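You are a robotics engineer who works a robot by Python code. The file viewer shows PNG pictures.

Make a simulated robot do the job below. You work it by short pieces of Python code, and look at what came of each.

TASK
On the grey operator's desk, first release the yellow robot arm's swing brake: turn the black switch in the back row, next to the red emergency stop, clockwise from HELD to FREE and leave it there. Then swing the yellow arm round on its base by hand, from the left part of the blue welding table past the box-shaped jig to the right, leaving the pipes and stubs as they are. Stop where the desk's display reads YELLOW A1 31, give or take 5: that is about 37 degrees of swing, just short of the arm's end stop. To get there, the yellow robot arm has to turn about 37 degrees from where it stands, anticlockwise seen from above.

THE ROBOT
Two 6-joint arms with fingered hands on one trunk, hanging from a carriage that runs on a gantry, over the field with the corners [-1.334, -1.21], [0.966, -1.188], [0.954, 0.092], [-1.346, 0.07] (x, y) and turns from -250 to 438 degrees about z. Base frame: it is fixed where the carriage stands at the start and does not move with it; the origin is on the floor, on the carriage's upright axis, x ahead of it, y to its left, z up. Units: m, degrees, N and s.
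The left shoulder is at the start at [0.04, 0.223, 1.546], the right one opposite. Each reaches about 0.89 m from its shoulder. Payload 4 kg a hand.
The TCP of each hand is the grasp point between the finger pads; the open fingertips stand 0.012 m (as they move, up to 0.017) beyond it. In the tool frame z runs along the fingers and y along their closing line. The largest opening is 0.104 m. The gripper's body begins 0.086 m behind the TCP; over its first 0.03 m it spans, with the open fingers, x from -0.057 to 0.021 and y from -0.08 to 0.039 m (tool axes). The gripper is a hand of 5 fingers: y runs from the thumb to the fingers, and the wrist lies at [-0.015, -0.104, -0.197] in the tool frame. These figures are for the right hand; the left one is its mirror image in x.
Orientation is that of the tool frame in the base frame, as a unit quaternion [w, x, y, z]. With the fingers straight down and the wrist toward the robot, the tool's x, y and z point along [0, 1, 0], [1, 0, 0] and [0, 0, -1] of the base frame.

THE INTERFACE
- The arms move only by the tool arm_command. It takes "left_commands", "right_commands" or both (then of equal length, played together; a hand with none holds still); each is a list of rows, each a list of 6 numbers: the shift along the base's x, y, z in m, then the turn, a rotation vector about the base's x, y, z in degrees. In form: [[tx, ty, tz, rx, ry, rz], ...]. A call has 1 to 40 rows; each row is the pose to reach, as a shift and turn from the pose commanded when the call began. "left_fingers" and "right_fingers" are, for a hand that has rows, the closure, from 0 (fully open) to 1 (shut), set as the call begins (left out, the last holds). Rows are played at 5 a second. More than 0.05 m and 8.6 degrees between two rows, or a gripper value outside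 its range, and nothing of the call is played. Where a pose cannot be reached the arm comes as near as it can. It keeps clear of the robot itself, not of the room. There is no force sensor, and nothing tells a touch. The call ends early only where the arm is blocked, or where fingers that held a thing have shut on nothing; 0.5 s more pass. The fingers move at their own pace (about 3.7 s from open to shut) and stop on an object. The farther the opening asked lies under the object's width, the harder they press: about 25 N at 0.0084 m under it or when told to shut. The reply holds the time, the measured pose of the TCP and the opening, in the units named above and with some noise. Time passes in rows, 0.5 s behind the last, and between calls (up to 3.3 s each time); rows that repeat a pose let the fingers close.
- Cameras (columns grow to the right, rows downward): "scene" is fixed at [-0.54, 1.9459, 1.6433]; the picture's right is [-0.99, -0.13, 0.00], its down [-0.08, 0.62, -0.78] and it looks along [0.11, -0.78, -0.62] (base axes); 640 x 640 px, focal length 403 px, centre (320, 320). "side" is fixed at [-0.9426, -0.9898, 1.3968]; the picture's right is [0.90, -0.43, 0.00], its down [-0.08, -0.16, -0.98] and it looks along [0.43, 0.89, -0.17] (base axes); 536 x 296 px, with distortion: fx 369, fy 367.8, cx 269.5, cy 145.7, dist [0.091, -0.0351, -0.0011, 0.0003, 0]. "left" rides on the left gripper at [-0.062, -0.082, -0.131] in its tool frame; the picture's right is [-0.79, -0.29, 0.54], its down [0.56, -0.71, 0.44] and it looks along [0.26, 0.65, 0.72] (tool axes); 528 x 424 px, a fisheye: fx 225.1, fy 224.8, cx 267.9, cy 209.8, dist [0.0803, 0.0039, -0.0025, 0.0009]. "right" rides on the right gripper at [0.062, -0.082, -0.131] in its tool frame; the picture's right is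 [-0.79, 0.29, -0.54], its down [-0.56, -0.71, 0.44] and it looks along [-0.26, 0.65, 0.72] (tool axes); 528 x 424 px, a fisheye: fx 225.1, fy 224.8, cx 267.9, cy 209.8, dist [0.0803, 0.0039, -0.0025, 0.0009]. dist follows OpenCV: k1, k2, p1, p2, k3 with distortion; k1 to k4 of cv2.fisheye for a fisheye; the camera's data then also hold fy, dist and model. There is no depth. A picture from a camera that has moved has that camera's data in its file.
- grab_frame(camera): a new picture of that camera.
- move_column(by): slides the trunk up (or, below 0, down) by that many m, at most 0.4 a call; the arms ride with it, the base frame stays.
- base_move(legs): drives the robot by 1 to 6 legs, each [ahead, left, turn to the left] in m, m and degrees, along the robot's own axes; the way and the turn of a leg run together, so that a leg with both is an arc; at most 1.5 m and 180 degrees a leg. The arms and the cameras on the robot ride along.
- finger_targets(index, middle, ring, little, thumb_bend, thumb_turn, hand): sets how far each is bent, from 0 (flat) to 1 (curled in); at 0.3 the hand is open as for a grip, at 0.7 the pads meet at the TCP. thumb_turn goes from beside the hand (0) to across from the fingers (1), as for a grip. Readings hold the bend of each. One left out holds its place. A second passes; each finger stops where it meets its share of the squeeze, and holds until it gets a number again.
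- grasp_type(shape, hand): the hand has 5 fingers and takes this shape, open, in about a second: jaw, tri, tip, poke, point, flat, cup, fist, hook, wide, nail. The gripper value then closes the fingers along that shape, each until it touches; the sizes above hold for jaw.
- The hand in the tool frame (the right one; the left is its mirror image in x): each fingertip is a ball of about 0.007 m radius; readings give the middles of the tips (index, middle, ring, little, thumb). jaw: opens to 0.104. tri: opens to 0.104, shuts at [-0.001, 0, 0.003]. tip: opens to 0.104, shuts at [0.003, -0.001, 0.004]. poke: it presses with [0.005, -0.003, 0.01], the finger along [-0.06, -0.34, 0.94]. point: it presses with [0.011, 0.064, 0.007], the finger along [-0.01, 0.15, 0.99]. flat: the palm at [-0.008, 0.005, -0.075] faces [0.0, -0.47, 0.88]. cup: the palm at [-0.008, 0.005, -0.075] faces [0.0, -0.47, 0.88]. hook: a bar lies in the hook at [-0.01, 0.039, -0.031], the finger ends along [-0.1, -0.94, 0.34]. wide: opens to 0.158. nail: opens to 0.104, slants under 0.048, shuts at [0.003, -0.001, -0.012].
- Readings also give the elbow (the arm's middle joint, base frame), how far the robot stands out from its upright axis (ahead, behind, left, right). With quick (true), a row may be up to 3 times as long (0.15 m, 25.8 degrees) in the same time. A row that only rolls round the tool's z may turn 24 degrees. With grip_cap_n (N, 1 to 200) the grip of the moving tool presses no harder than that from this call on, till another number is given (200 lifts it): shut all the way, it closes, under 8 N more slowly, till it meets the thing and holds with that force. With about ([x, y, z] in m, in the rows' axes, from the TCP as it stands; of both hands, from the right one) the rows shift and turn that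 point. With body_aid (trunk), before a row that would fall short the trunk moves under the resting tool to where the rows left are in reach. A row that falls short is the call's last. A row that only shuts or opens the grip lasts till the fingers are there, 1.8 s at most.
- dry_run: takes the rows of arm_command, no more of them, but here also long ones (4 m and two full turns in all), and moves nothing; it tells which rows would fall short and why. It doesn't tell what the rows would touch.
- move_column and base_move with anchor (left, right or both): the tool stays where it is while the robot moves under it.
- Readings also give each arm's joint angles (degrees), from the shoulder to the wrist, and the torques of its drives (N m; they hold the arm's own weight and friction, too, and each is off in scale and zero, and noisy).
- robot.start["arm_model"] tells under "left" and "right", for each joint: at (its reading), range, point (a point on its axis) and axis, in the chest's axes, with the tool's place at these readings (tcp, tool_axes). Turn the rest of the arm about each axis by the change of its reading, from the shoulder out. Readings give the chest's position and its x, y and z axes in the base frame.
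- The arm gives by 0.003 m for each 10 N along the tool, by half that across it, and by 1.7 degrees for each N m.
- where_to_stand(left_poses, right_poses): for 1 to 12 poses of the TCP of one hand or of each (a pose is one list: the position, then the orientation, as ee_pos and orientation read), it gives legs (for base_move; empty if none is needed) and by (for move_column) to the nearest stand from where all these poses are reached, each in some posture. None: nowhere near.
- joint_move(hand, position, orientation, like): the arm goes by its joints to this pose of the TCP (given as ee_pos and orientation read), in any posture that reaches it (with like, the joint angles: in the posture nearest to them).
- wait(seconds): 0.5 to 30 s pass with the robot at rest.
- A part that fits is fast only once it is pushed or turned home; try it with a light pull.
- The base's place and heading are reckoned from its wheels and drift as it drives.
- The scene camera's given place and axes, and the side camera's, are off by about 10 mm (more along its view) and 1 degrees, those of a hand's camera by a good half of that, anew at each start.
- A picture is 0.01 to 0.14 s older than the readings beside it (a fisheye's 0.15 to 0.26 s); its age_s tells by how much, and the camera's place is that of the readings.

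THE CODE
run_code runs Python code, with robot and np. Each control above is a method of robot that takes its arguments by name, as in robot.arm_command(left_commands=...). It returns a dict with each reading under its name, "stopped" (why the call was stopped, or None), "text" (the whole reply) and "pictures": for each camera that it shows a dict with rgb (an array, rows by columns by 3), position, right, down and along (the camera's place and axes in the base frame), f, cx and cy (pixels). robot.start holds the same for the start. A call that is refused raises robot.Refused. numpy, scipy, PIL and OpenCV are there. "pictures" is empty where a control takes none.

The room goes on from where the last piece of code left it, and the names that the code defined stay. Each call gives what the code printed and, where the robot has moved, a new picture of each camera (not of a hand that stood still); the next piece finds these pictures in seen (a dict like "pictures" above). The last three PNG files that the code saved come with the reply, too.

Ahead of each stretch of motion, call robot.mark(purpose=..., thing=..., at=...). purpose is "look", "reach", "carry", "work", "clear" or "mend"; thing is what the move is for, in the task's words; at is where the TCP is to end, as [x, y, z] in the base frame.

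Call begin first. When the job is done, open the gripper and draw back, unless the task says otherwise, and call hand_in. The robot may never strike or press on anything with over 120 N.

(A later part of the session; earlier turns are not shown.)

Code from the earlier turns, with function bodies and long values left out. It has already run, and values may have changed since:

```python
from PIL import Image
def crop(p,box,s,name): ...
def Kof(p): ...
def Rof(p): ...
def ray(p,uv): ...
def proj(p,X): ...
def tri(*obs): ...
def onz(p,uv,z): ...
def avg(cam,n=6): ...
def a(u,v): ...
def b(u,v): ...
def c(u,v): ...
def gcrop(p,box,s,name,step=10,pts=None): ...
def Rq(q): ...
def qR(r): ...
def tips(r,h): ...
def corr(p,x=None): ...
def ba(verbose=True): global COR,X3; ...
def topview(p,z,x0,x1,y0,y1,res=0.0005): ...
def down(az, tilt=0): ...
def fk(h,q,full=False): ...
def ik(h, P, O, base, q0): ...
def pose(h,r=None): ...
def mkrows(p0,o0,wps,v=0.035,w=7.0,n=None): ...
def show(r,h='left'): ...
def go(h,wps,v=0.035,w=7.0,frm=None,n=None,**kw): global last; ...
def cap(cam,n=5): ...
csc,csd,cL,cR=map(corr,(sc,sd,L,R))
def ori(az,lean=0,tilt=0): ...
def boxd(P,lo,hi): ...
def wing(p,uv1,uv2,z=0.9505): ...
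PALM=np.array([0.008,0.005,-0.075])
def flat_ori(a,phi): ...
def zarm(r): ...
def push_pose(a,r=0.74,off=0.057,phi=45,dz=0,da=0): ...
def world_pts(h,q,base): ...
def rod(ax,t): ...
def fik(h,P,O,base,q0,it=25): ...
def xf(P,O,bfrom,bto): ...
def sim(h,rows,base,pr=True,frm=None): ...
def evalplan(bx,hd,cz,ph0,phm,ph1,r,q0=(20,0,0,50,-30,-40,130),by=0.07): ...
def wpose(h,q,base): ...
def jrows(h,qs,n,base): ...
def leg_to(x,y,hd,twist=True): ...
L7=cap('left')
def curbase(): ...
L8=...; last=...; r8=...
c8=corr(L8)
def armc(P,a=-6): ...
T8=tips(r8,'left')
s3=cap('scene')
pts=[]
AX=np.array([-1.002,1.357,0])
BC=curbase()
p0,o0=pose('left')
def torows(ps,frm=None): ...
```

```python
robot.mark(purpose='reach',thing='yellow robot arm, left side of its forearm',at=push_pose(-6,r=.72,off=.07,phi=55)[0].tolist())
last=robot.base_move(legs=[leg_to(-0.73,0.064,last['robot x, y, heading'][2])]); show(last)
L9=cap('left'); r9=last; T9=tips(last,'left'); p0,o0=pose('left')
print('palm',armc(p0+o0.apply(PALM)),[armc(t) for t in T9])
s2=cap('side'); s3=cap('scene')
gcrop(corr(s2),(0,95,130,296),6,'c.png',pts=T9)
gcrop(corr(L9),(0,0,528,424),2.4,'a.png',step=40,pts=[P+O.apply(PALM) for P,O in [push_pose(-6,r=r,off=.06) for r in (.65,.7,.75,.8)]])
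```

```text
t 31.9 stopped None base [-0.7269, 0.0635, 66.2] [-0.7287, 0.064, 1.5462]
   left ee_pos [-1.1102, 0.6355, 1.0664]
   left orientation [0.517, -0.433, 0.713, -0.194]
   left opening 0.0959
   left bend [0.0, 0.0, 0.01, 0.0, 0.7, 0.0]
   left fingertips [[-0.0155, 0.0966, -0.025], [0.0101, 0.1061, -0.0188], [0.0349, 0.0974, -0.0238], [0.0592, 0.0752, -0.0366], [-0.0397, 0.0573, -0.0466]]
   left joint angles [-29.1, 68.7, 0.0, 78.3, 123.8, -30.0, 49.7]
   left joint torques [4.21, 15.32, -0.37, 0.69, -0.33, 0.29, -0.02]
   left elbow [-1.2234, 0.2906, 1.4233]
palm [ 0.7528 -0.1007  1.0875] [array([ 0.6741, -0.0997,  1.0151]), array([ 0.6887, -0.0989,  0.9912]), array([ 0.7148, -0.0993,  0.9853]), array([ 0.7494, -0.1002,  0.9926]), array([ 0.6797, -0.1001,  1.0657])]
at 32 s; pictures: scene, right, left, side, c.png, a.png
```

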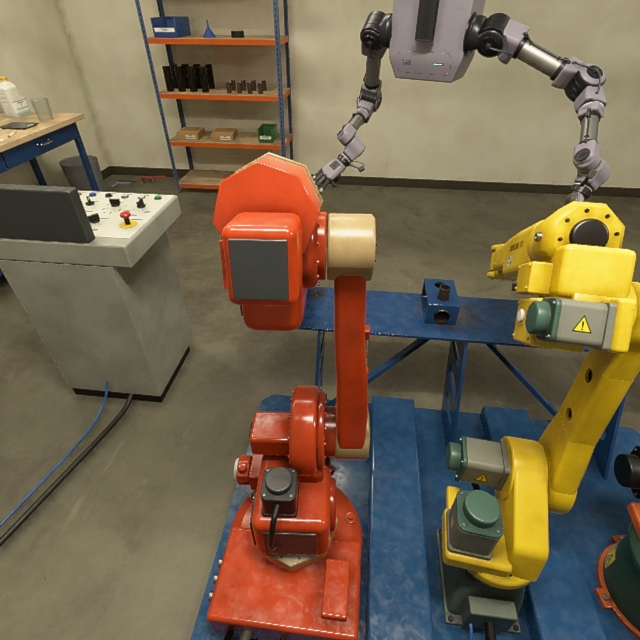

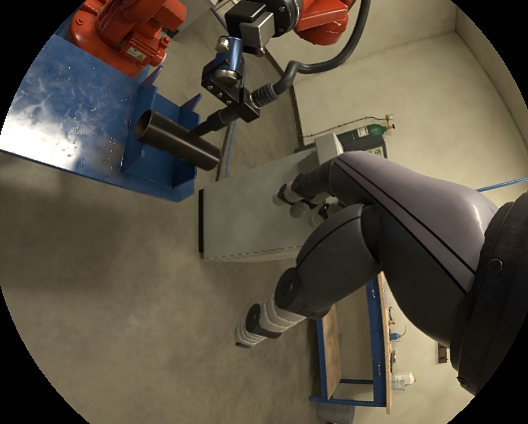

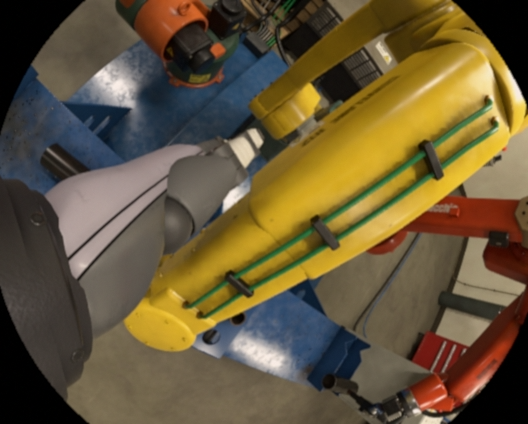

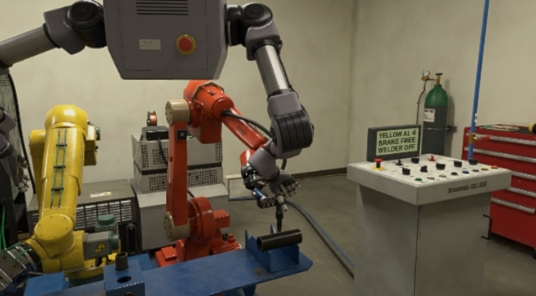

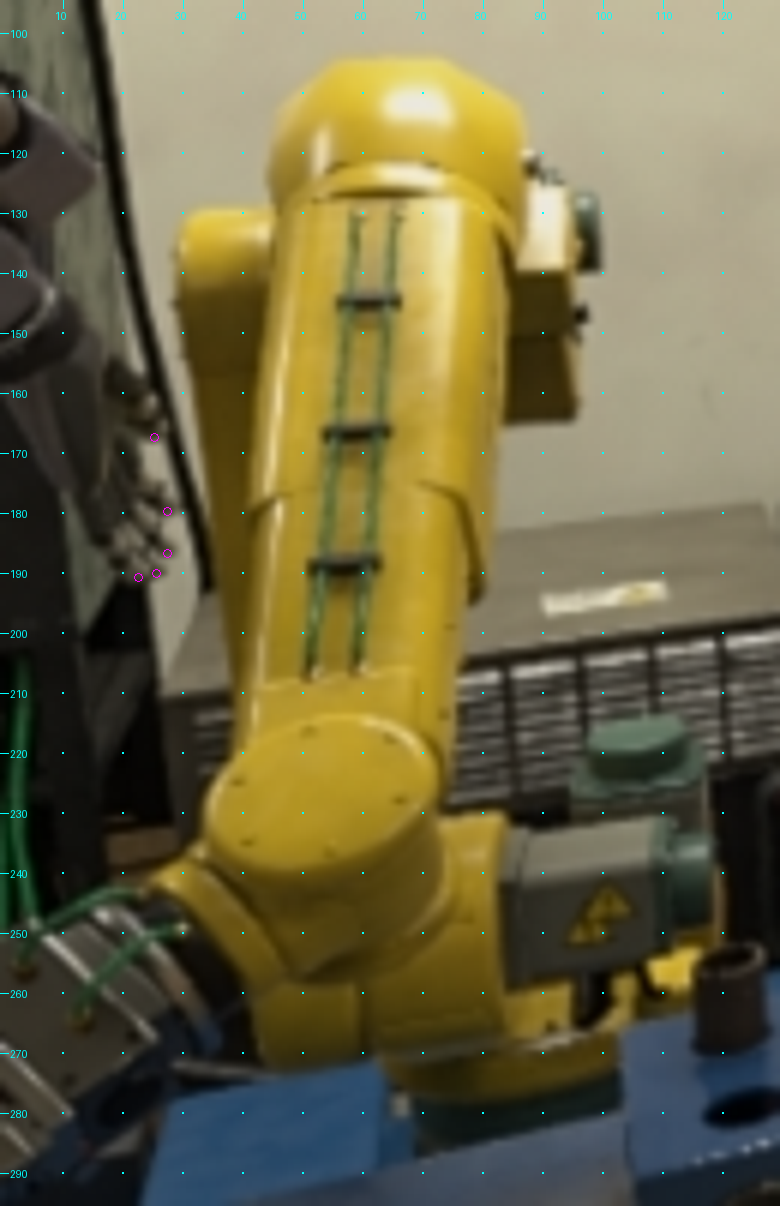

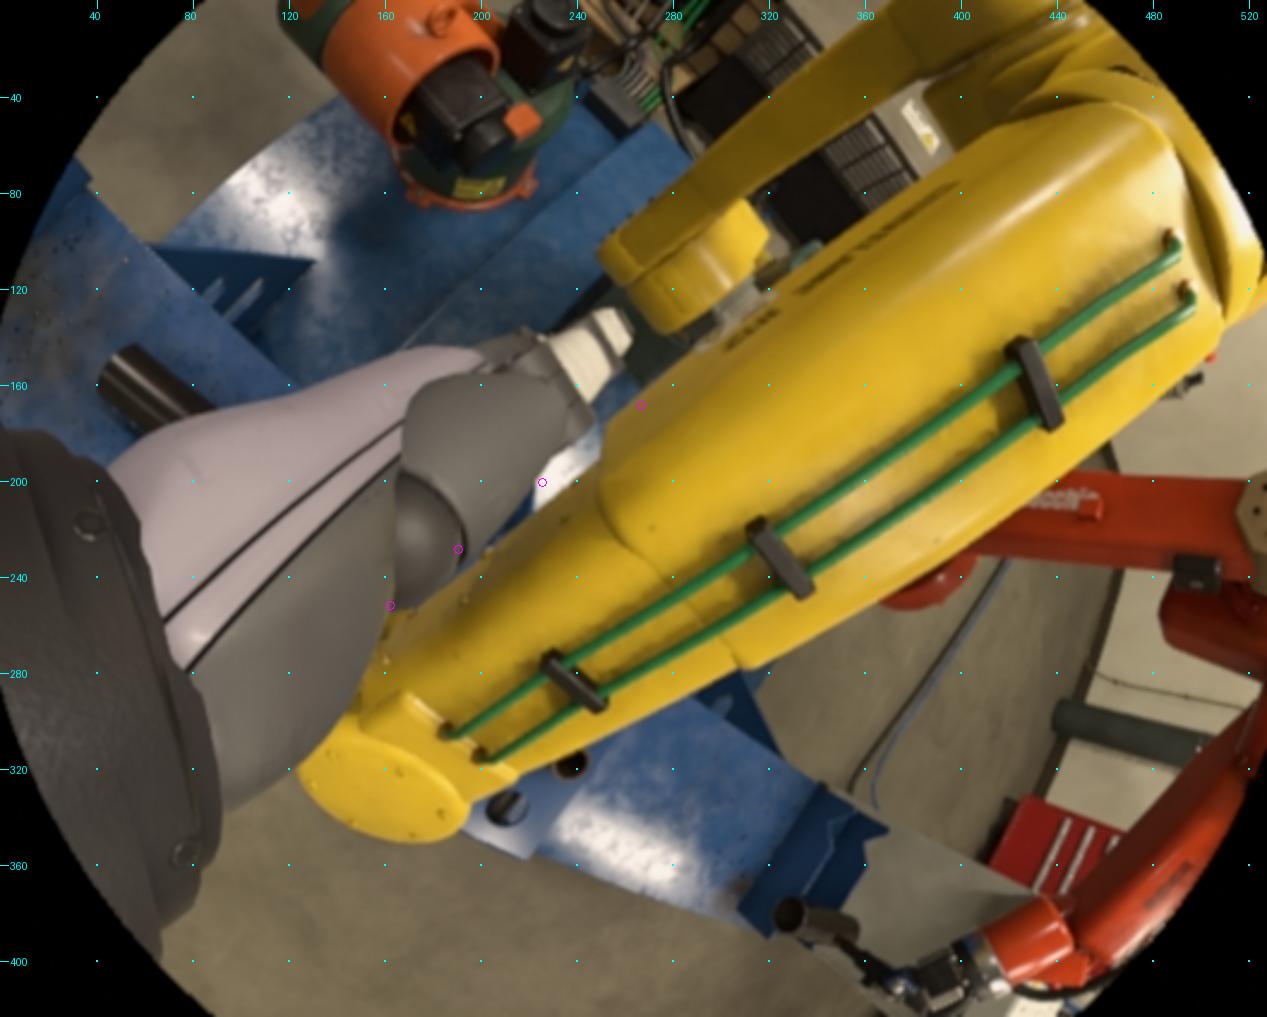

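```python
c9=corr(L9)
for n,(u1,u2) in dict(cl1=((238.5,283),(56.8,188.5)),cl2=((325,232),(59,166.5)),cl3=((431,159),(61,145))).items():
    X,e=tri((c9,u1),(csd,u2)); print(n,e,armc(X))
last=robot.move_column(by=-0.12); show(last)
if not last['stopped']:
    tq0=np.array(last['left_joint torques']); p0,o0=pose('left'); print('palm',armc(p0+o0.apply(PALM)))
    PP=lambda a_: push_pose(a_,r=.735,off=.062,phi=55,dz=0.012)
    rows=mkrows(p0,o0,[PP(-6.6)],n=5)
    last=robot.arm_command(left_commands=rows); show(last)
    robot.mark(purpose='work',thing='yellow robot arm, swing round to A1 31',at=PP(31)[0].tolist())
    angs=[-6.3,-6.0,-5.65,-5.25,-4.8,-4.3,-3.7,-3.0,-2.2,-1.4,-0.6,0.2,0.9,1.5,1.85,2.0]
    last=robot.arm_command(left_commands=torows([PP(a_) for a_ in angs],PP(-6.6))); show(last)
    s2=cap('side'); gcrop(s2,(0,95,170,296),5,'b.png'); gcrop(s2,(360,118,430,165),12,'c.png')
```

```text
cl1 [0.0001, 0.0013] [0.7589 0.0075 0.9907]
cl2 [0.0001, 0.002] [0.6739 0.0065 1.057 ]
cl3 [0.0002, 0.0031] [0.5797 0.0054 1.1268]
t 33.9 stopped None base [-0.727, 0.0639, 66.2] [-0.7278, 0.0659, 1.4258]
   left ee_pos [-1.1107, 0.6356, 0.9462]
   left orientation [0.517, -0.433, 0.713, -0.194]
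   left opening 0.0959
   left bend [0.0, 0.0, 0.01, 0.0, 0.7, 0.0]
   left fingertips [[-0.0155, 0.0966, -0.025], [0.0101, 0.1061, -0.0188], [0.0349, 0.0974, -0.0238], [0.0592, 0.0752, -0.0366], [-0.0397, 0.0573, -0.0466]]
   left joint angles [-29.3, 68.9, 0.0, 78.5, 124.1, -29.8, 49.7]
   left joint torques [4.83, 14.79, -0.34, 0.43, -0.37, 0.22, -0.02]
   left elbow [-1.2226, 0.2915, 1.303]
palm [ 0.7527 -0.1012  0.9673]
t 35.4 stopped None base [-0.727, 0.0639, 66.2] [-0.7279, 0.0659, 1.4258]
   left ee_pos [-1.0781, 0.6494, 0.9267]
   left orientation [0.519, -0.427, 0.714, -0.195]
   left opening 0.0959
   left bend [0.0, 0.0, 0.01, 0.0, 0.7, 0.0]
   left fingertips [[-0.0155, 0.0966, -0.025], [0.0101, 0.1061, -0.0188], [0.0349, 0.0974, -0.0238], [0.0592, 0.0752, -0.0366], [-0.0397, 0.0573, -0.0466]]
   left joint angles [-21.1, 60.1, 0.0, 78.9, 105.5, -33.3, 59.7]
   left joint torques [5.2, 14.46, -0.28, 1.97, -0.28, 0.32, -0.1]
   left elbow [-1.2008, 0.2844, 1.2547]
t 39.1 stopped None base [-0.7271, 0.0639, 66.2] [-0.7306, 0.0648, 1.4257]
   left ee_pos [-0.9859, 0.6485, 0.9289]
   left orientation [0.534, -0.482, 0.677, -0.156]
   left opening 0.0959
   left bend [0.0, 0.0, 0.01, 0.0, 0.32, 0.0]
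   left fingertips [[-0.0155, 0.0966, -0.025], [0.0101, 0.1061, -0.0188], [0.0349, 0.0974, -0.0238], [0.0592, 0.0752, -0.0366], [-0.0422, 0.0563, -0.047]]
   left joint angles [-22.8, 46.5, 0.0, 97.1, 55.2, -30.7, 106.9]
   left joint torques [6.01, 4.64, -0.31, 11.13, 1.37, 0.23, -0.69]
   left elbow [-1.1688, 0.2354, 1.1961]
at 39 s; pictures: scene, right, left, side, b.png, c.png
```

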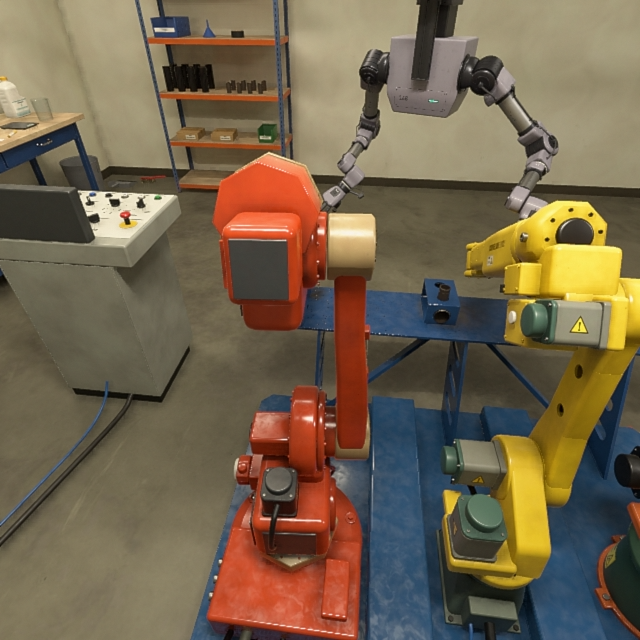

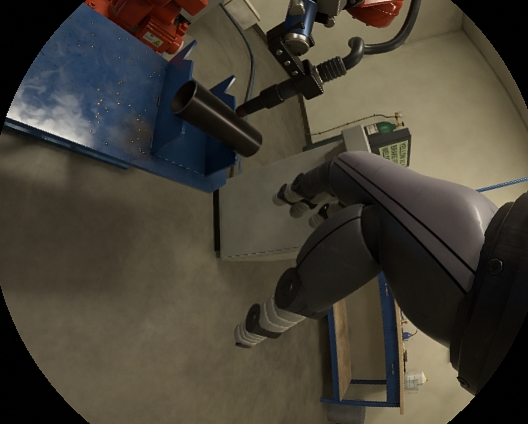

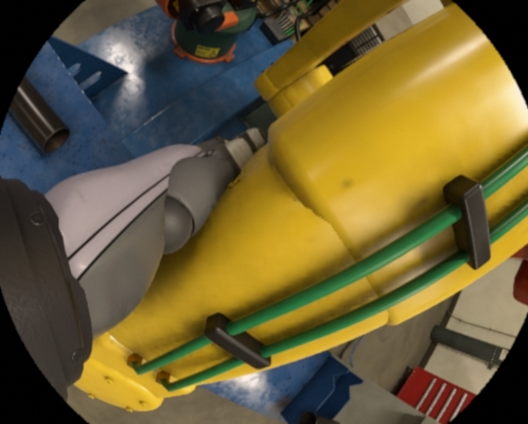

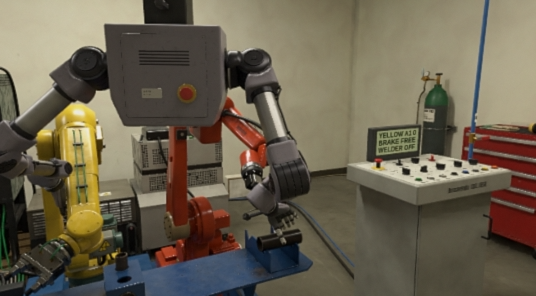

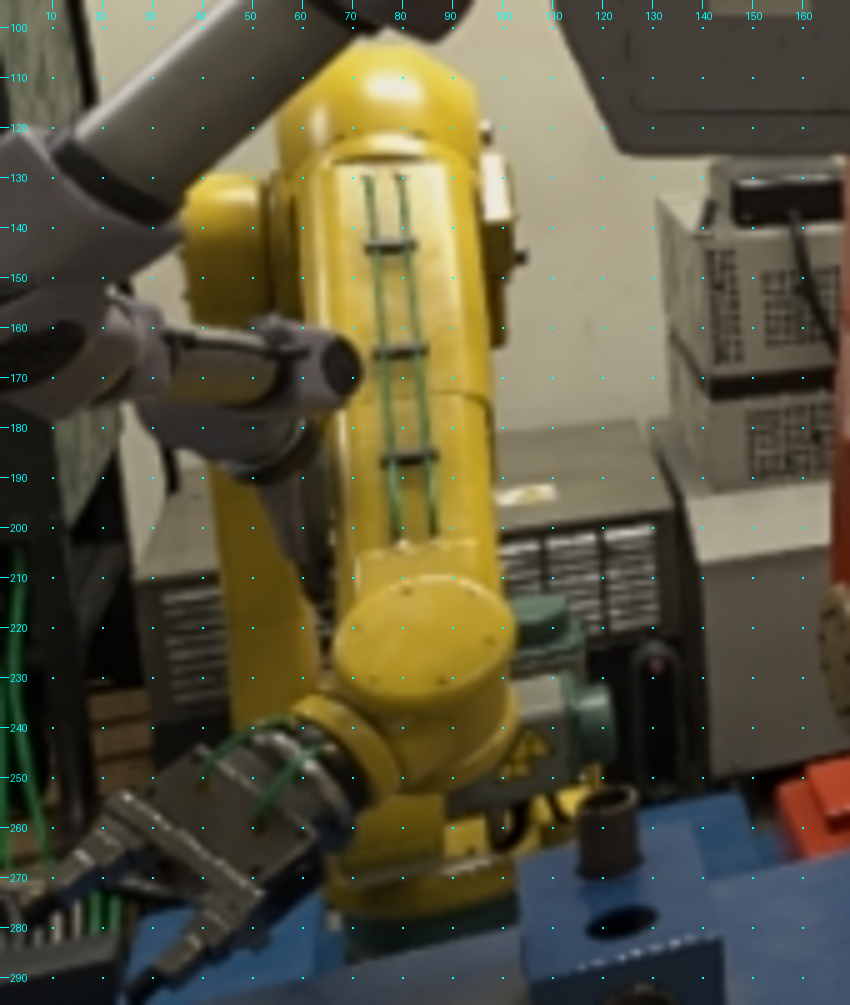

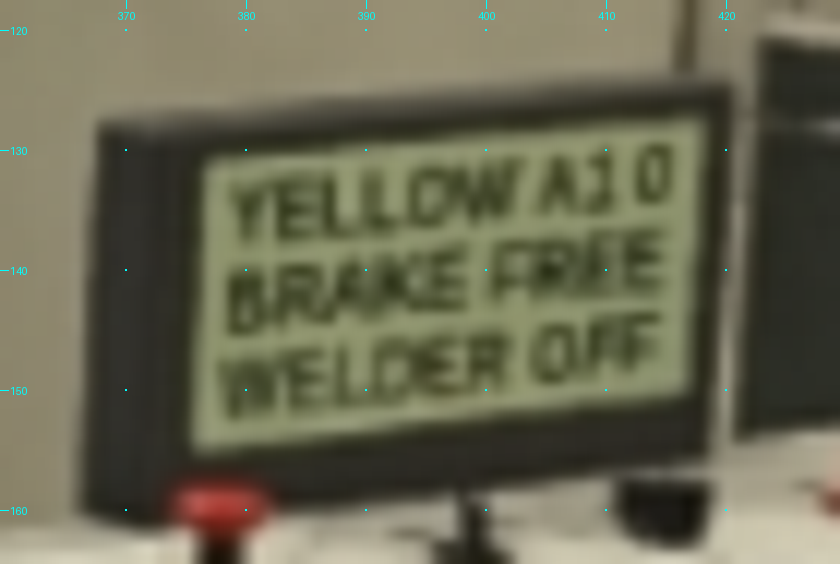

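```python
v=np.concatenate([[.25,.5,.75,1.0],np.full(21,1.2),[1.05,.9,.7,.5,.3,.15]]); angs=2+np.cumsum(v)/v.sum()*30.6
rows=torows([PP(a_) for a_ in angs],PP(2.0))
_=sim('left',rows[::4]+[rows[-1]],curbase(),frm=PP(2.0))
d=robot.dry_run(left_commands=rows)['text']; print(d)
if d.startswith('every row'):
    robot.mark(purpose='work',thing='yellow robot arm, swing round to A1 31',at=PP(32.6)[0].tolist())
    last=robot.arm_command(left_commands=rows); show(last)
    s2=cap('side'); gcrop(s2,(60,95,320,296),5,'b.png'); gcrop(s2,(360,118,430,165),12,'c.png')
```

```text
[-0.968  0.647  0.927] [-21.  44.   0.  98.  50. -33. 109.] 0.0 el [-1.16  0.23  1.18] wr [-1.09  0.52  1.07] disp 1.553
[-0.926  0.65   0.927] [-18.  35.   0. 100.  37. -39. 116.] 0.1 el [-1.12  0.22  1.15] wr [-1.04  0.52  1.07] disp 1.505
[-0.868  0.659  0.927] [-12.  22.   0. 101.  22. -47. 120.] 0.1 el [-1.05  0.21  1.11] wr [-0.97  0.52  1.07] disp 1.436
[-0.812  0.672  0.927] [ -5.  10.   0.  98.   9. -50. 123.] 0.1 el [-0.97  0.22  1.09] wr [-0.9   0.53  1.07] disp 1.368
[-0.756  0.69   0.927] [  1.   0.   0.  91.  -4. -51. 127.] 0.2 el [-0.9   0.23  1.08] wr [-0.83  0.54  1.07] disp 1.3
[-0.703  0.712  0.927] [  9.  -7.   0.  81. -16. -48. 135.] 0.0 el [-0.85  0.25  1.09] wr [-0.77  0.55  1.07] disp 1.232
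[-0.651  0.739  0.927] [ 17. -12.   0.  67. -29. -45. 148.] 0.0 el [-0.8   0.28  1.11] wr [-0.7   0.57  1.07] disp 1.165
[-0.618  0.759  0.927] [ 24. -13.   0.  54. -37. -43. 159.] 0.1 el [-0.78  0.31  1.13] wr [-0.66  0.59  1.07] disp 1.123
[-0.614  0.762  0.927] [ 25. -14.   0.  52. -39. -42. 161.] 0.2 el [-0.78  0.31  1.14] wr [-0.66  0.59  1.07] disp 1.117
left hand would fall short: row 25, 26, 27, 28, 29, 30, 31 (row 25: the arm would meet the robot's body; short by 0.006 m and 0.0 degrees; another posture of the arm reaches the last pose; with body_aid the robot looks for a place from which the rows are in reach)
left fingertips at the last pose, as now bent (base frame): [[-0.7, 0.771, 0.876], [-0.692, 0.759, 0.852], [-0.678, 0.737, 0.846], [-0.66, 0.708, 0.853], [-0.698, 0.767, 0.929]]
at 39 s; pictures: scene, side
```

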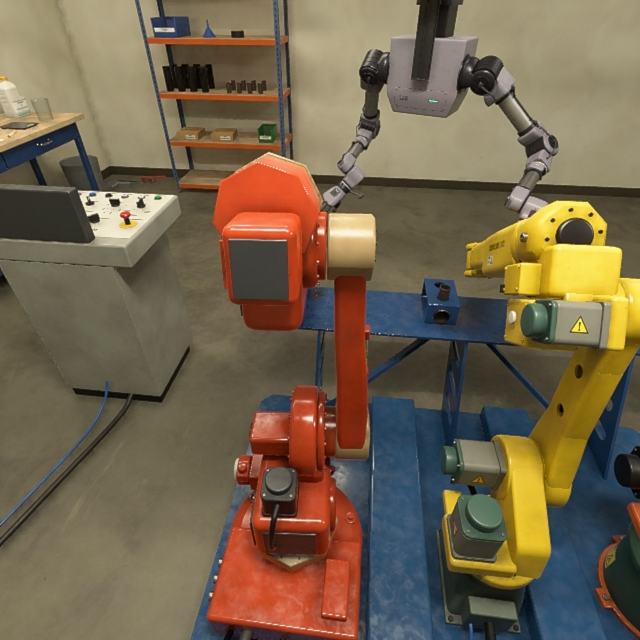

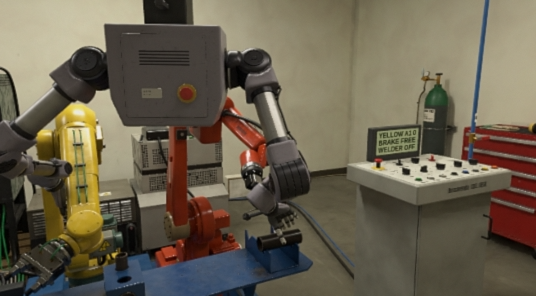

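```python
for ph1 in (61,65):
    P2=lambda a_,ph1=ph1: push_pose(a_,r=.735,off=.062,phi=55+(ph1-55)*min(1,(a_-2)/27),dz=0.012)
    rows=torows([P2(a_) for a_ in list(angs)+[33.3,34]],PP(2.0))
    _=sim('left',rows[::8]+[rows[-1]],curbase(),frm=PP(2.0))
    print(ph1,robot.dry_run(left_commands=rows)['text'])
    P,O=P2(32.6); cpos=armc(P+O.apply([-0.062,-0.082,-0.131]),32.6); print('cam',cpos,(cpos[2]-zarm(cpos[0]))*np.cos(np.radians(35)))
```

```text
[-0.968  0.647  0.927] [-21.  44.   0.  98.  50. -33. 109.] 0.0 el [-1.16  0.23  1.18] wr [-1.09  0.52  1.07] disp 1.553
[-0.868  0.658  0.926] [-11.  22.   0. 101.  24. -49. 120.] 0.0 el [-1.05  0.22  1.11] wr [-0.97  0.52  1.07] disp 1.437
[-0.756  0.689  0.926] [  2.   1.   0.  92.  -0. -55. 127.] 0.0 el [-0.91  0.24  1.08] wr [-0.84  0.54  1.08] disp 1.302
[-0.65   0.737  0.925] [ 18. -11.   0.  68. -21. -51. 145.] 0.0 el [-0.8   0.29  1.11] wr [-0.71  0.59  1.08] disp 1.171
[-0.598  0.77   0.925] [ 30. -14.   0.  47. -32. -45. 161.] 0.0 el [-0.77  0.33  1.15] wr [-0.64  0.61  1.08] disp 1.105
[-0.598  0.77   0.925] [ 30. -14.   0.  47. -32. -45. 161.] 0.0 el [-0.77  0.33  1.15] wr [-0.64  0.61  1.08] disp 1.105
61 every row is in reach
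left fingertips at the last pose, as now bent (base frame): [[-0.681, 0.772, 0.868], [-0.672, 0.759, 0.846], [-0.657, 0.736, 0.842], [-0.639, 0.708, 0.853], [-0.682, 0.773, 0.921]]
cam [ 0.7238 -0.0704  1.0721] 0.10507244807651354
[-0.968  0.647  0.927] [-21.  44.   0.  98.  50. -33. 109.] 0.0 el [-1.16  0.23  1.18] wr [-1.09  0.52  1.07] disp 1.553
[-0.868  0.658  0.926] [-11.  23.   0. 101.  25. -50. 120.] 0.0 el [-1.05  0.22  1.11] wr [-0.97  0.53  1.08] disp 1.437
[-0.755  0.688  0.925] [  3.   2.   0.  92.   2. -58. 127.] 0.0 el [-0.91  0.24  1.08] wr [-0.84  0.55  1.08] disp 1.303
[-0.649  0.736  0.923] [ 19. -10.   0.  69. -16. -54. 143.] 0.0 el [-0.81  0.3   1.12] wr [-0.71  0.59  1.08] disp 1.175
[-0.597  0.768  0.923] [ 30. -13.   0.  49. -26. -48. 158.] 0.0 el [-0.77  0.34  1.15] wr [-0.65  0.62  1.08] disp 1.11
[-0.597  0.768  0.923] [ 30. -13.   0.  49. -26. -48. 158.] 0.0 el [-0.77  0.34  1.15] wr [-0.65  0.62  1.08] disp 1.11
65 every row is in reach
left fingertips at the last pose, as now bent (base frame): [[-0.678, 0.767, 0.863], [-0.668, 0.753, 0.842], [-0.653, 0.73, 0.841], [-0.636, 0.702, 0.854], [-0.681, 0.771, 0.916]]
cam [ 0.7151 -0.0704  1.071 ] 0.09923378762438684
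at 39 s; pictures: scene, side
```

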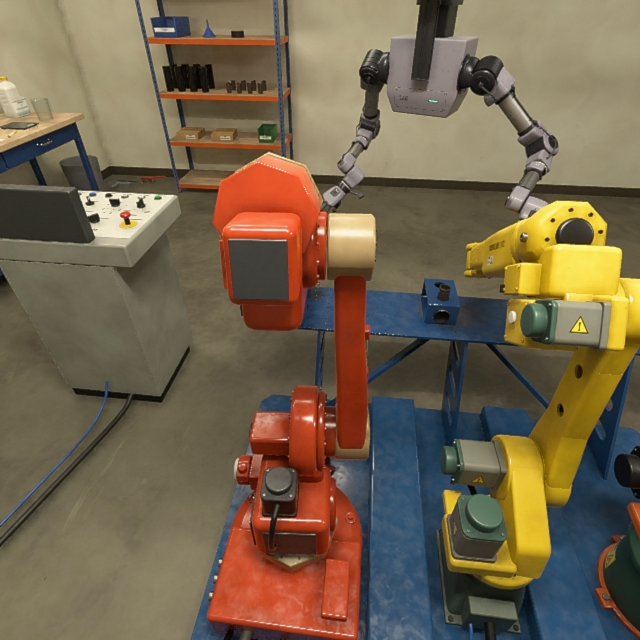

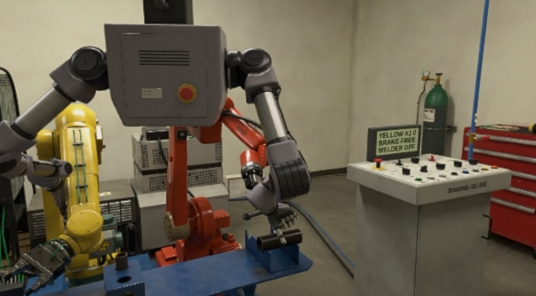

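```python
P2=lambda a_: push_pose(a_,r=.735,off=.062,phi=55+9*min(1,(a_-2)/27),dz=0.012)
rows=torows([P2(a_) for a_ in angs],PP(2.0))
robot.mark(purpose='work',thing='yellow robot arm, swing round to A1 31',at=P2(32.6)[0].tolist())
last=robot.arm_command(left_commands=rows); show(last)
s2=cap('side'); gcrop(s2,(60,95,320,296),5,'b.png'); gcrop(s2,(360,118,430,165),12,'c.png')
```

```text
t 45.8 stopped None base [-0.7271, 0.0639, 66.2] [-0.731, 0.0633, 1.4258]
   left ee_pos [-0.6271, 0.7528, 0.9231]
   left orientation [-0.533, 0.677, -0.502, 0.068]
   left opening 0.0959
   left bend [0.0, 0.0, 0.01, 0.0, 0.71, 0.0]
   left fingertips [[-0.0155, 0.0966, -0.025], [0.0101, 0.1061, -0.0188], [0.0349, 0.0974, -0.0238], [0.0592, 0.0752, -0.0366], [-0.04, 0.0566, -0.0474]]
   left joint angles [24.1, -12.1, 0.0, 59.4, -23.6, -50.1, 152.5]
   left joint torques [24.62, -13.77, -0.33, 4.84, 1.25, 3.06, -0.72]
   left elbow [-0.783, 0.3111, 1.1291]
at 46 s; pictures: scene, right, left, side, b.png, c.png
```

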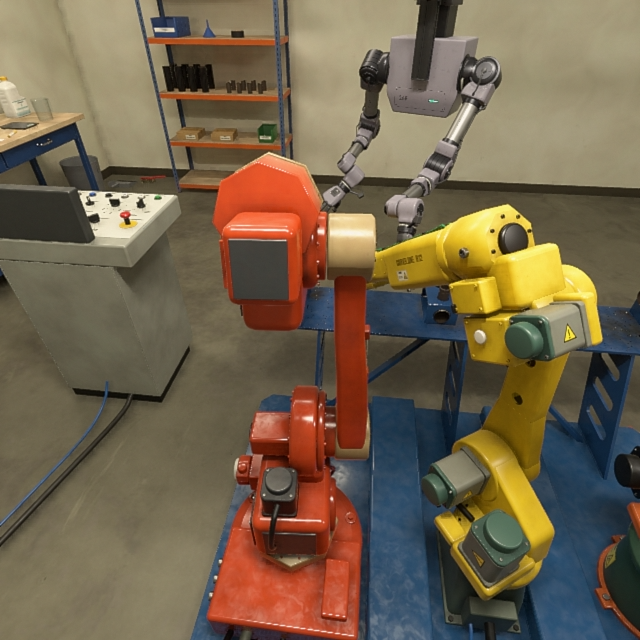

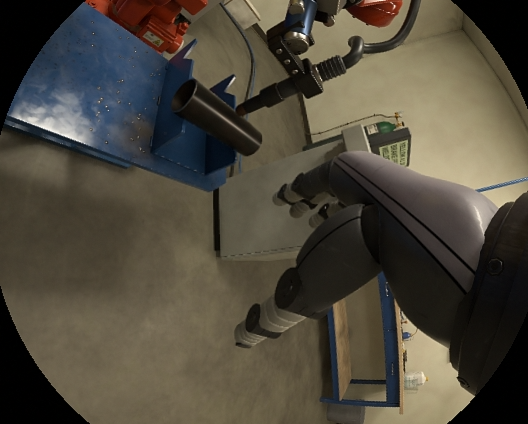

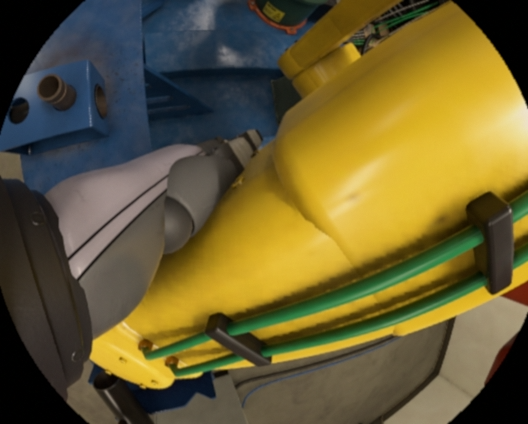

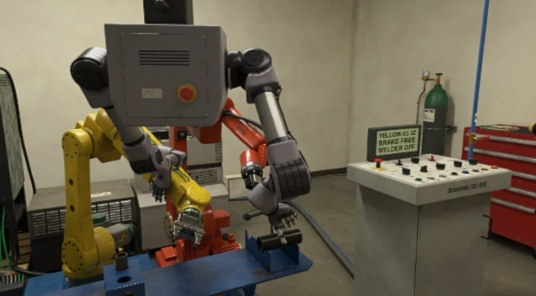

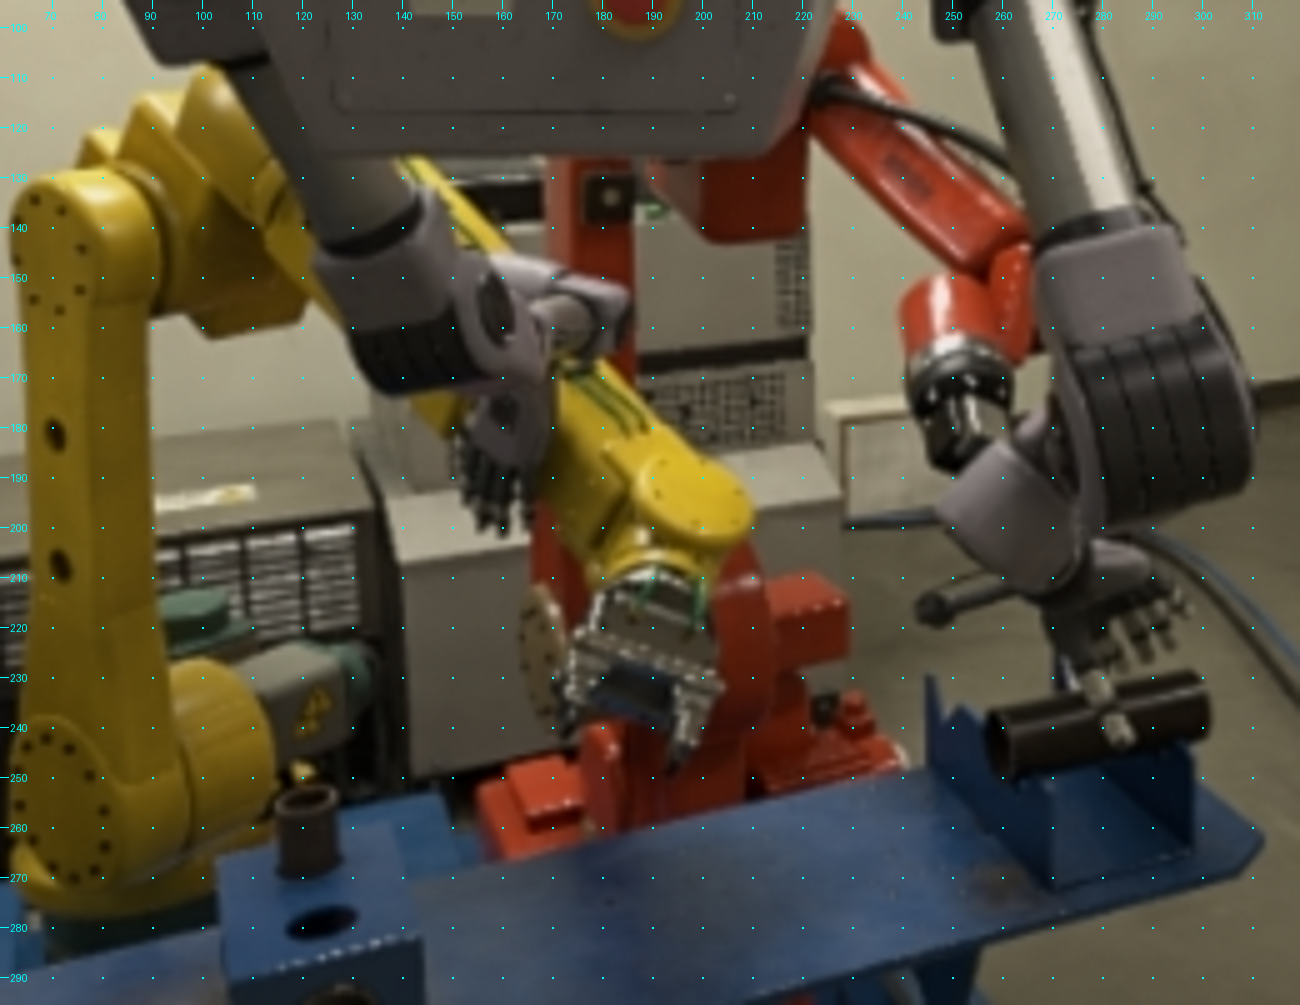

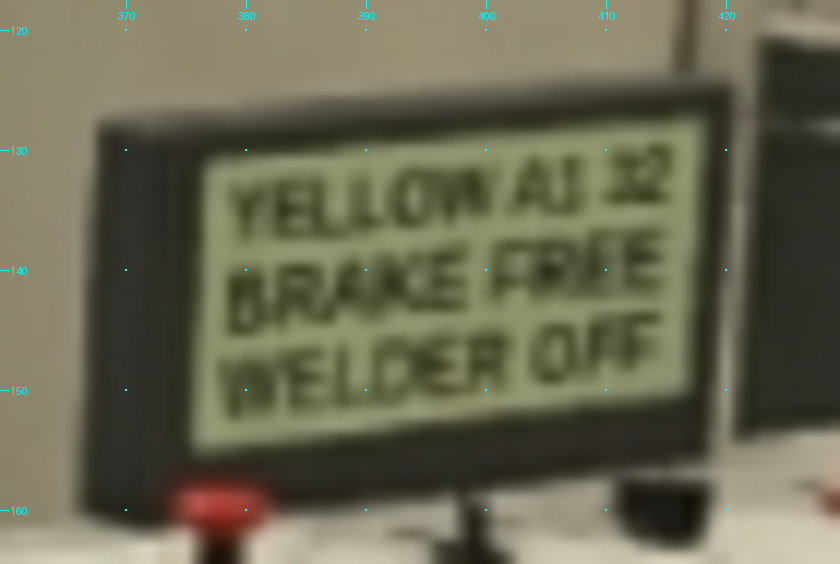

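```python
pe,oe=P2(32.6); n_=np.array([np.cos(np.radians(32)),np.sin(np.radians(32)),0])
end=np.array([-0.83,0.55,0.98])
rows=mkrows(pe,oe,[(pe-n_*0.07+[0,0,0.005],flat_ori(29,64)),(end,flat_ori(20,66))],v=0.03)
_=sim('left',rows,curbase(),frm=(pe,oe))
d=robot.dry_run(left_commands=rows)['text']; print(d)
if d.startswith('every row'):
    robot.mark(purpose='clear',thing='yellow robot arm',at=end.tolist())
    last=robot.arm_command(left_commands=rows); show(last)
    s2=cap('side',8); gcrop(s2,(345,115,515,195),8,'c.png'); s3=cap('scene'); gcrop(s3,(380,190,640,370),5,'b.png')
    R9=cap('right'); Image.fromarray(R9['rgb']).crop((350,110,430,180)).resize((960,840),Image.BICUBIC).rotate(90).save('a.png')
```

```text
[-0.625  0.751  0.924] [ 24. -12.   0.  60. -22. -51. 150.] 0.1 el [-0.79  0.31  1.13] wr [-0.68  0.6   1.08] disp 1.143
[-0.642  0.741  0.926] [ 21. -11.   0.  66. -19. -53. 147.] 0.0 el [-0.8   0.3   1.12] wr [-0.7   0.6   1.09] disp 1.163
[-0.662  0.729  0.928] [ 17. -10.   0.  73. -16. -55. 143.] 0.0 el [-0.81  0.28  1.11] wr [-0.72  0.58  1.09] disp 1.185
[-0.681  0.713  0.93 ] [ 13.  -9.   0.  79. -13. -57. 140.] 0.0 el [-0.83  0.27  1.1 ] wr [-0.75  0.57  1.09] disp 1.209
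[-0.702  0.696  0.934] [  9.  -7.   0.  86. -10. -60. 137.] 0.0 el [-0.84  0.25  1.09] wr [-0.77  0.56  1.09] disp 1.234
[-0.723  0.678  0.938] [  5.  -6.   0.  92.  -7. -62. 135.] 0.0 el [-0.86  0.23  1.09] wr [-0.79  0.54  1.1 ] disp 1.259
[-0.744  0.658  0.943] [  1.  -4.   0.  99.  -4. -65. 133.] 0.0 el [-0.88  0.21  1.08] wr [-0.82  0.52  1.1 ] disp 1.284
[-0.763  0.638  0.949] [ -3.  -1.   0. 105.  -2. -67. 132.] 0.0 el [-0.91  0.2   1.08] wr [-0.84  0.5   1.11] disp 1.308
[-0.781  0.618  0.956] [ -8.   1.   0. 110.   1. -68. 132.] 0.0 el [-0.93  0.18  1.08] wr [-0.86  0.48  1.12] disp 1.331
[-0.797  0.598  0.963] [-12.   3.   0. 115.   4. -69. 132.] 0.0 el [-0.95  0.16  1.08] wr [-0.88  0.47  1.12] disp 1.352
[-0.811  0.579  0.969] [-16.   6.   0. 119.   6. -70. 133.] 0.0 el [-0.97  0.15  1.09] wr [-0.89  0.45  1.13] disp 1.37
[-0.822  0.563  0.975] [-19.   8.   0. 123.   7. -70. 133.] 0.0 el [-0.99  0.13  1.09] wr [-0.91  0.44  1.14] disp 1.385
[-0.83  0.55  0.98] [-22.   9.   0. 126.   9. -69. 134.] 0.0 el [-1.01  0.12  1.1 ] wr [-0.92  0.42  1.14] disp 1.396
every row is in reach
left fingertips at the last pose, as now bent (base frame): [[-0.908, 0.567, 0.919], [-0.902, 0.551, 0.898], [-0.893, 0.525, 0.897], [-0.883, 0.494, 0.911], [-0.911, 0.571, 0.97]]
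t 48.9 stopped None base [-0.727, 0.0639, 66.2] [-0.7282, 0.0656, 1.4266]
   left ee_pos [-0.8313, 0.5484, 0.9808]
   left orientation [-0.515, 0.625, -0.57, 0.141]
   left opening 0.0959
   left bend [0.0, 0.0, 0.01, 0.0, 0.32, 0.0]
   left fingertips [[-0.0155, 0.0966, -0.025], [0.0101, 0.1061, -0.0188], [0.0349, 0.0974, -0.0238], [0.0592, 0.0752, -0.0366], [-0.0418, 0.0577, -0.0468]]
   left joint angles [-23.0, 10.2, 0.0, 126.4, 8.6, -68.7, 134.7]
   left joint torques [2.17, 3.44, -0.26, 6.03, -1.1, 0.59, 0.01]
   left elbow [-1.0131, 0.1223, 1.1006]
at 49 s; pictures: scene, right, left, side, c.png, b.png, a.png
```

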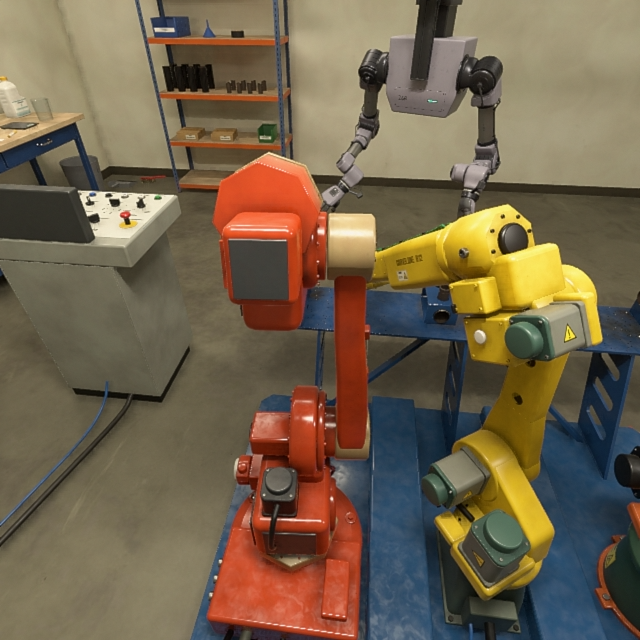

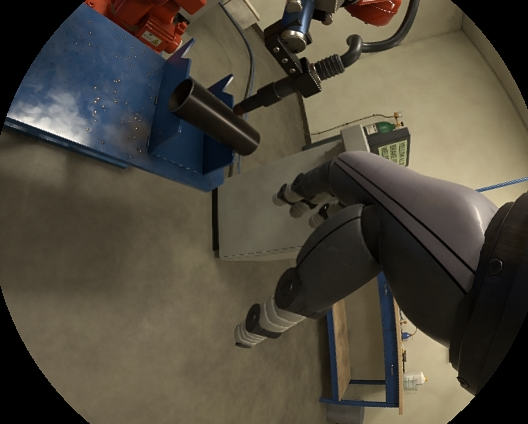

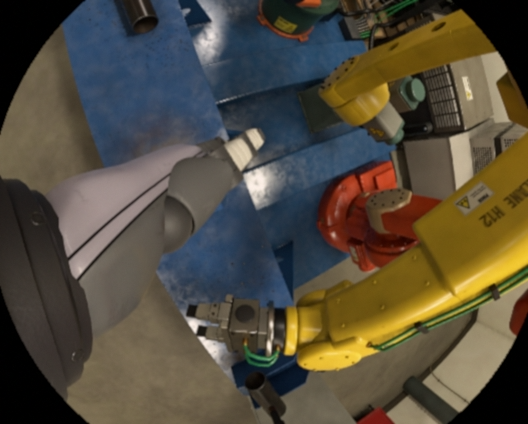

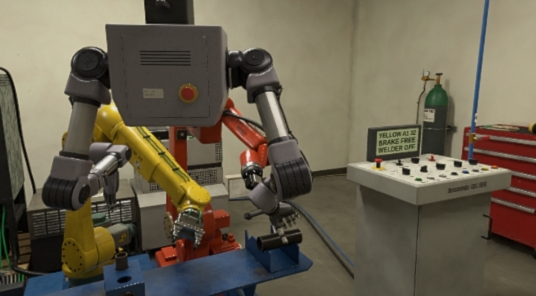

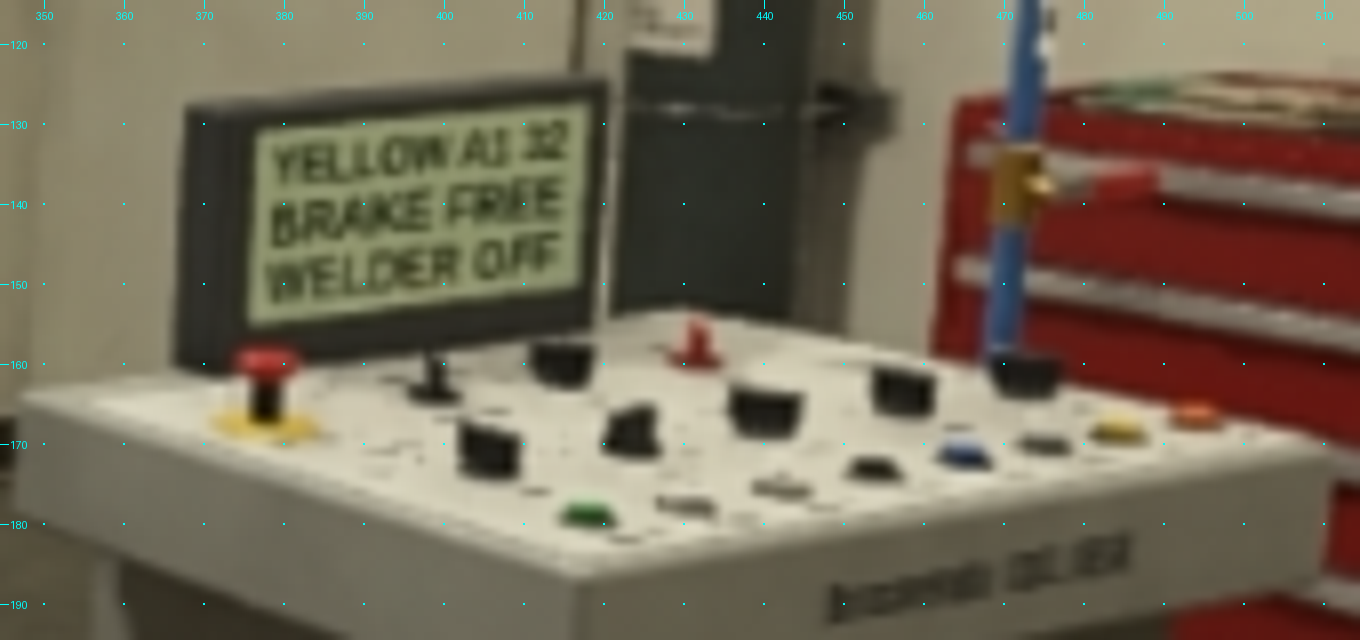

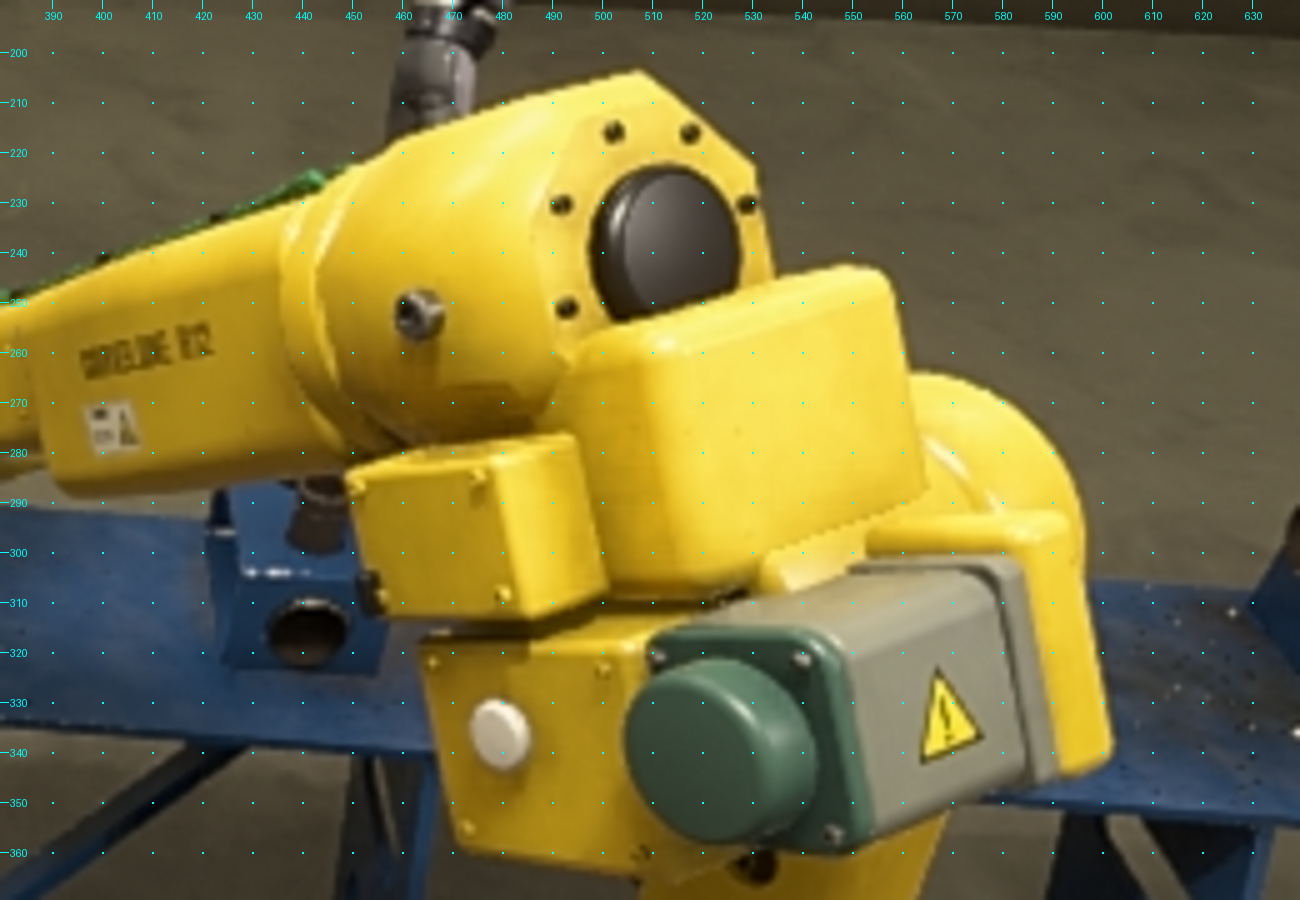

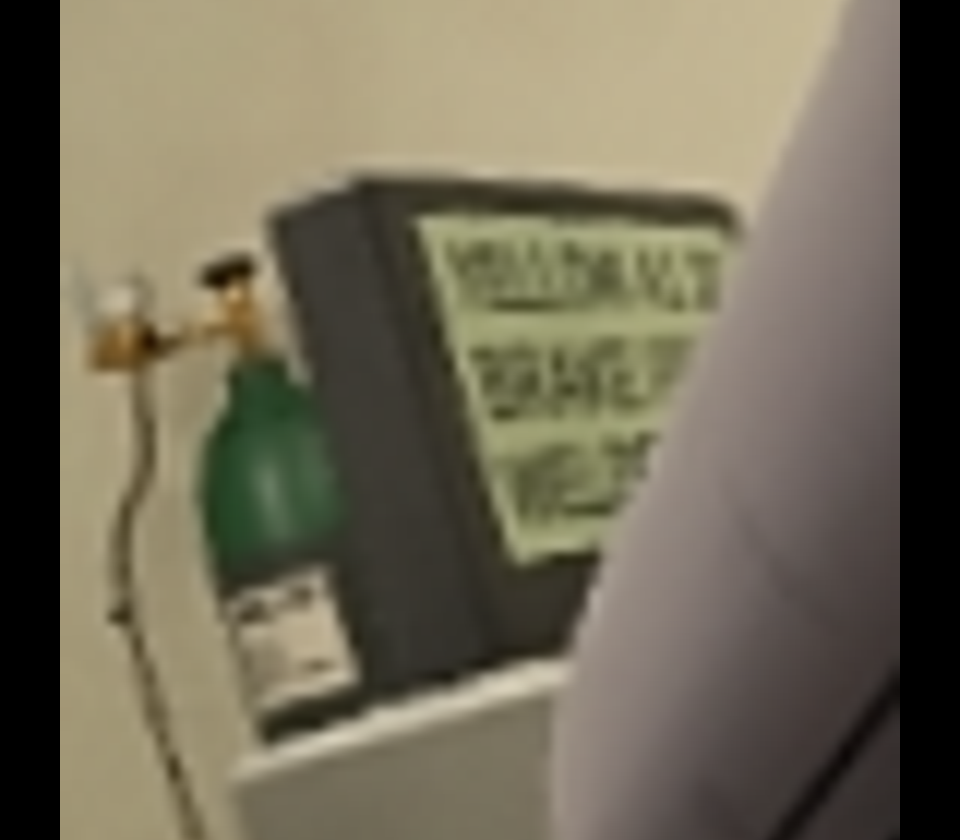

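Request:
hand_in()

```text
Handed in.
```

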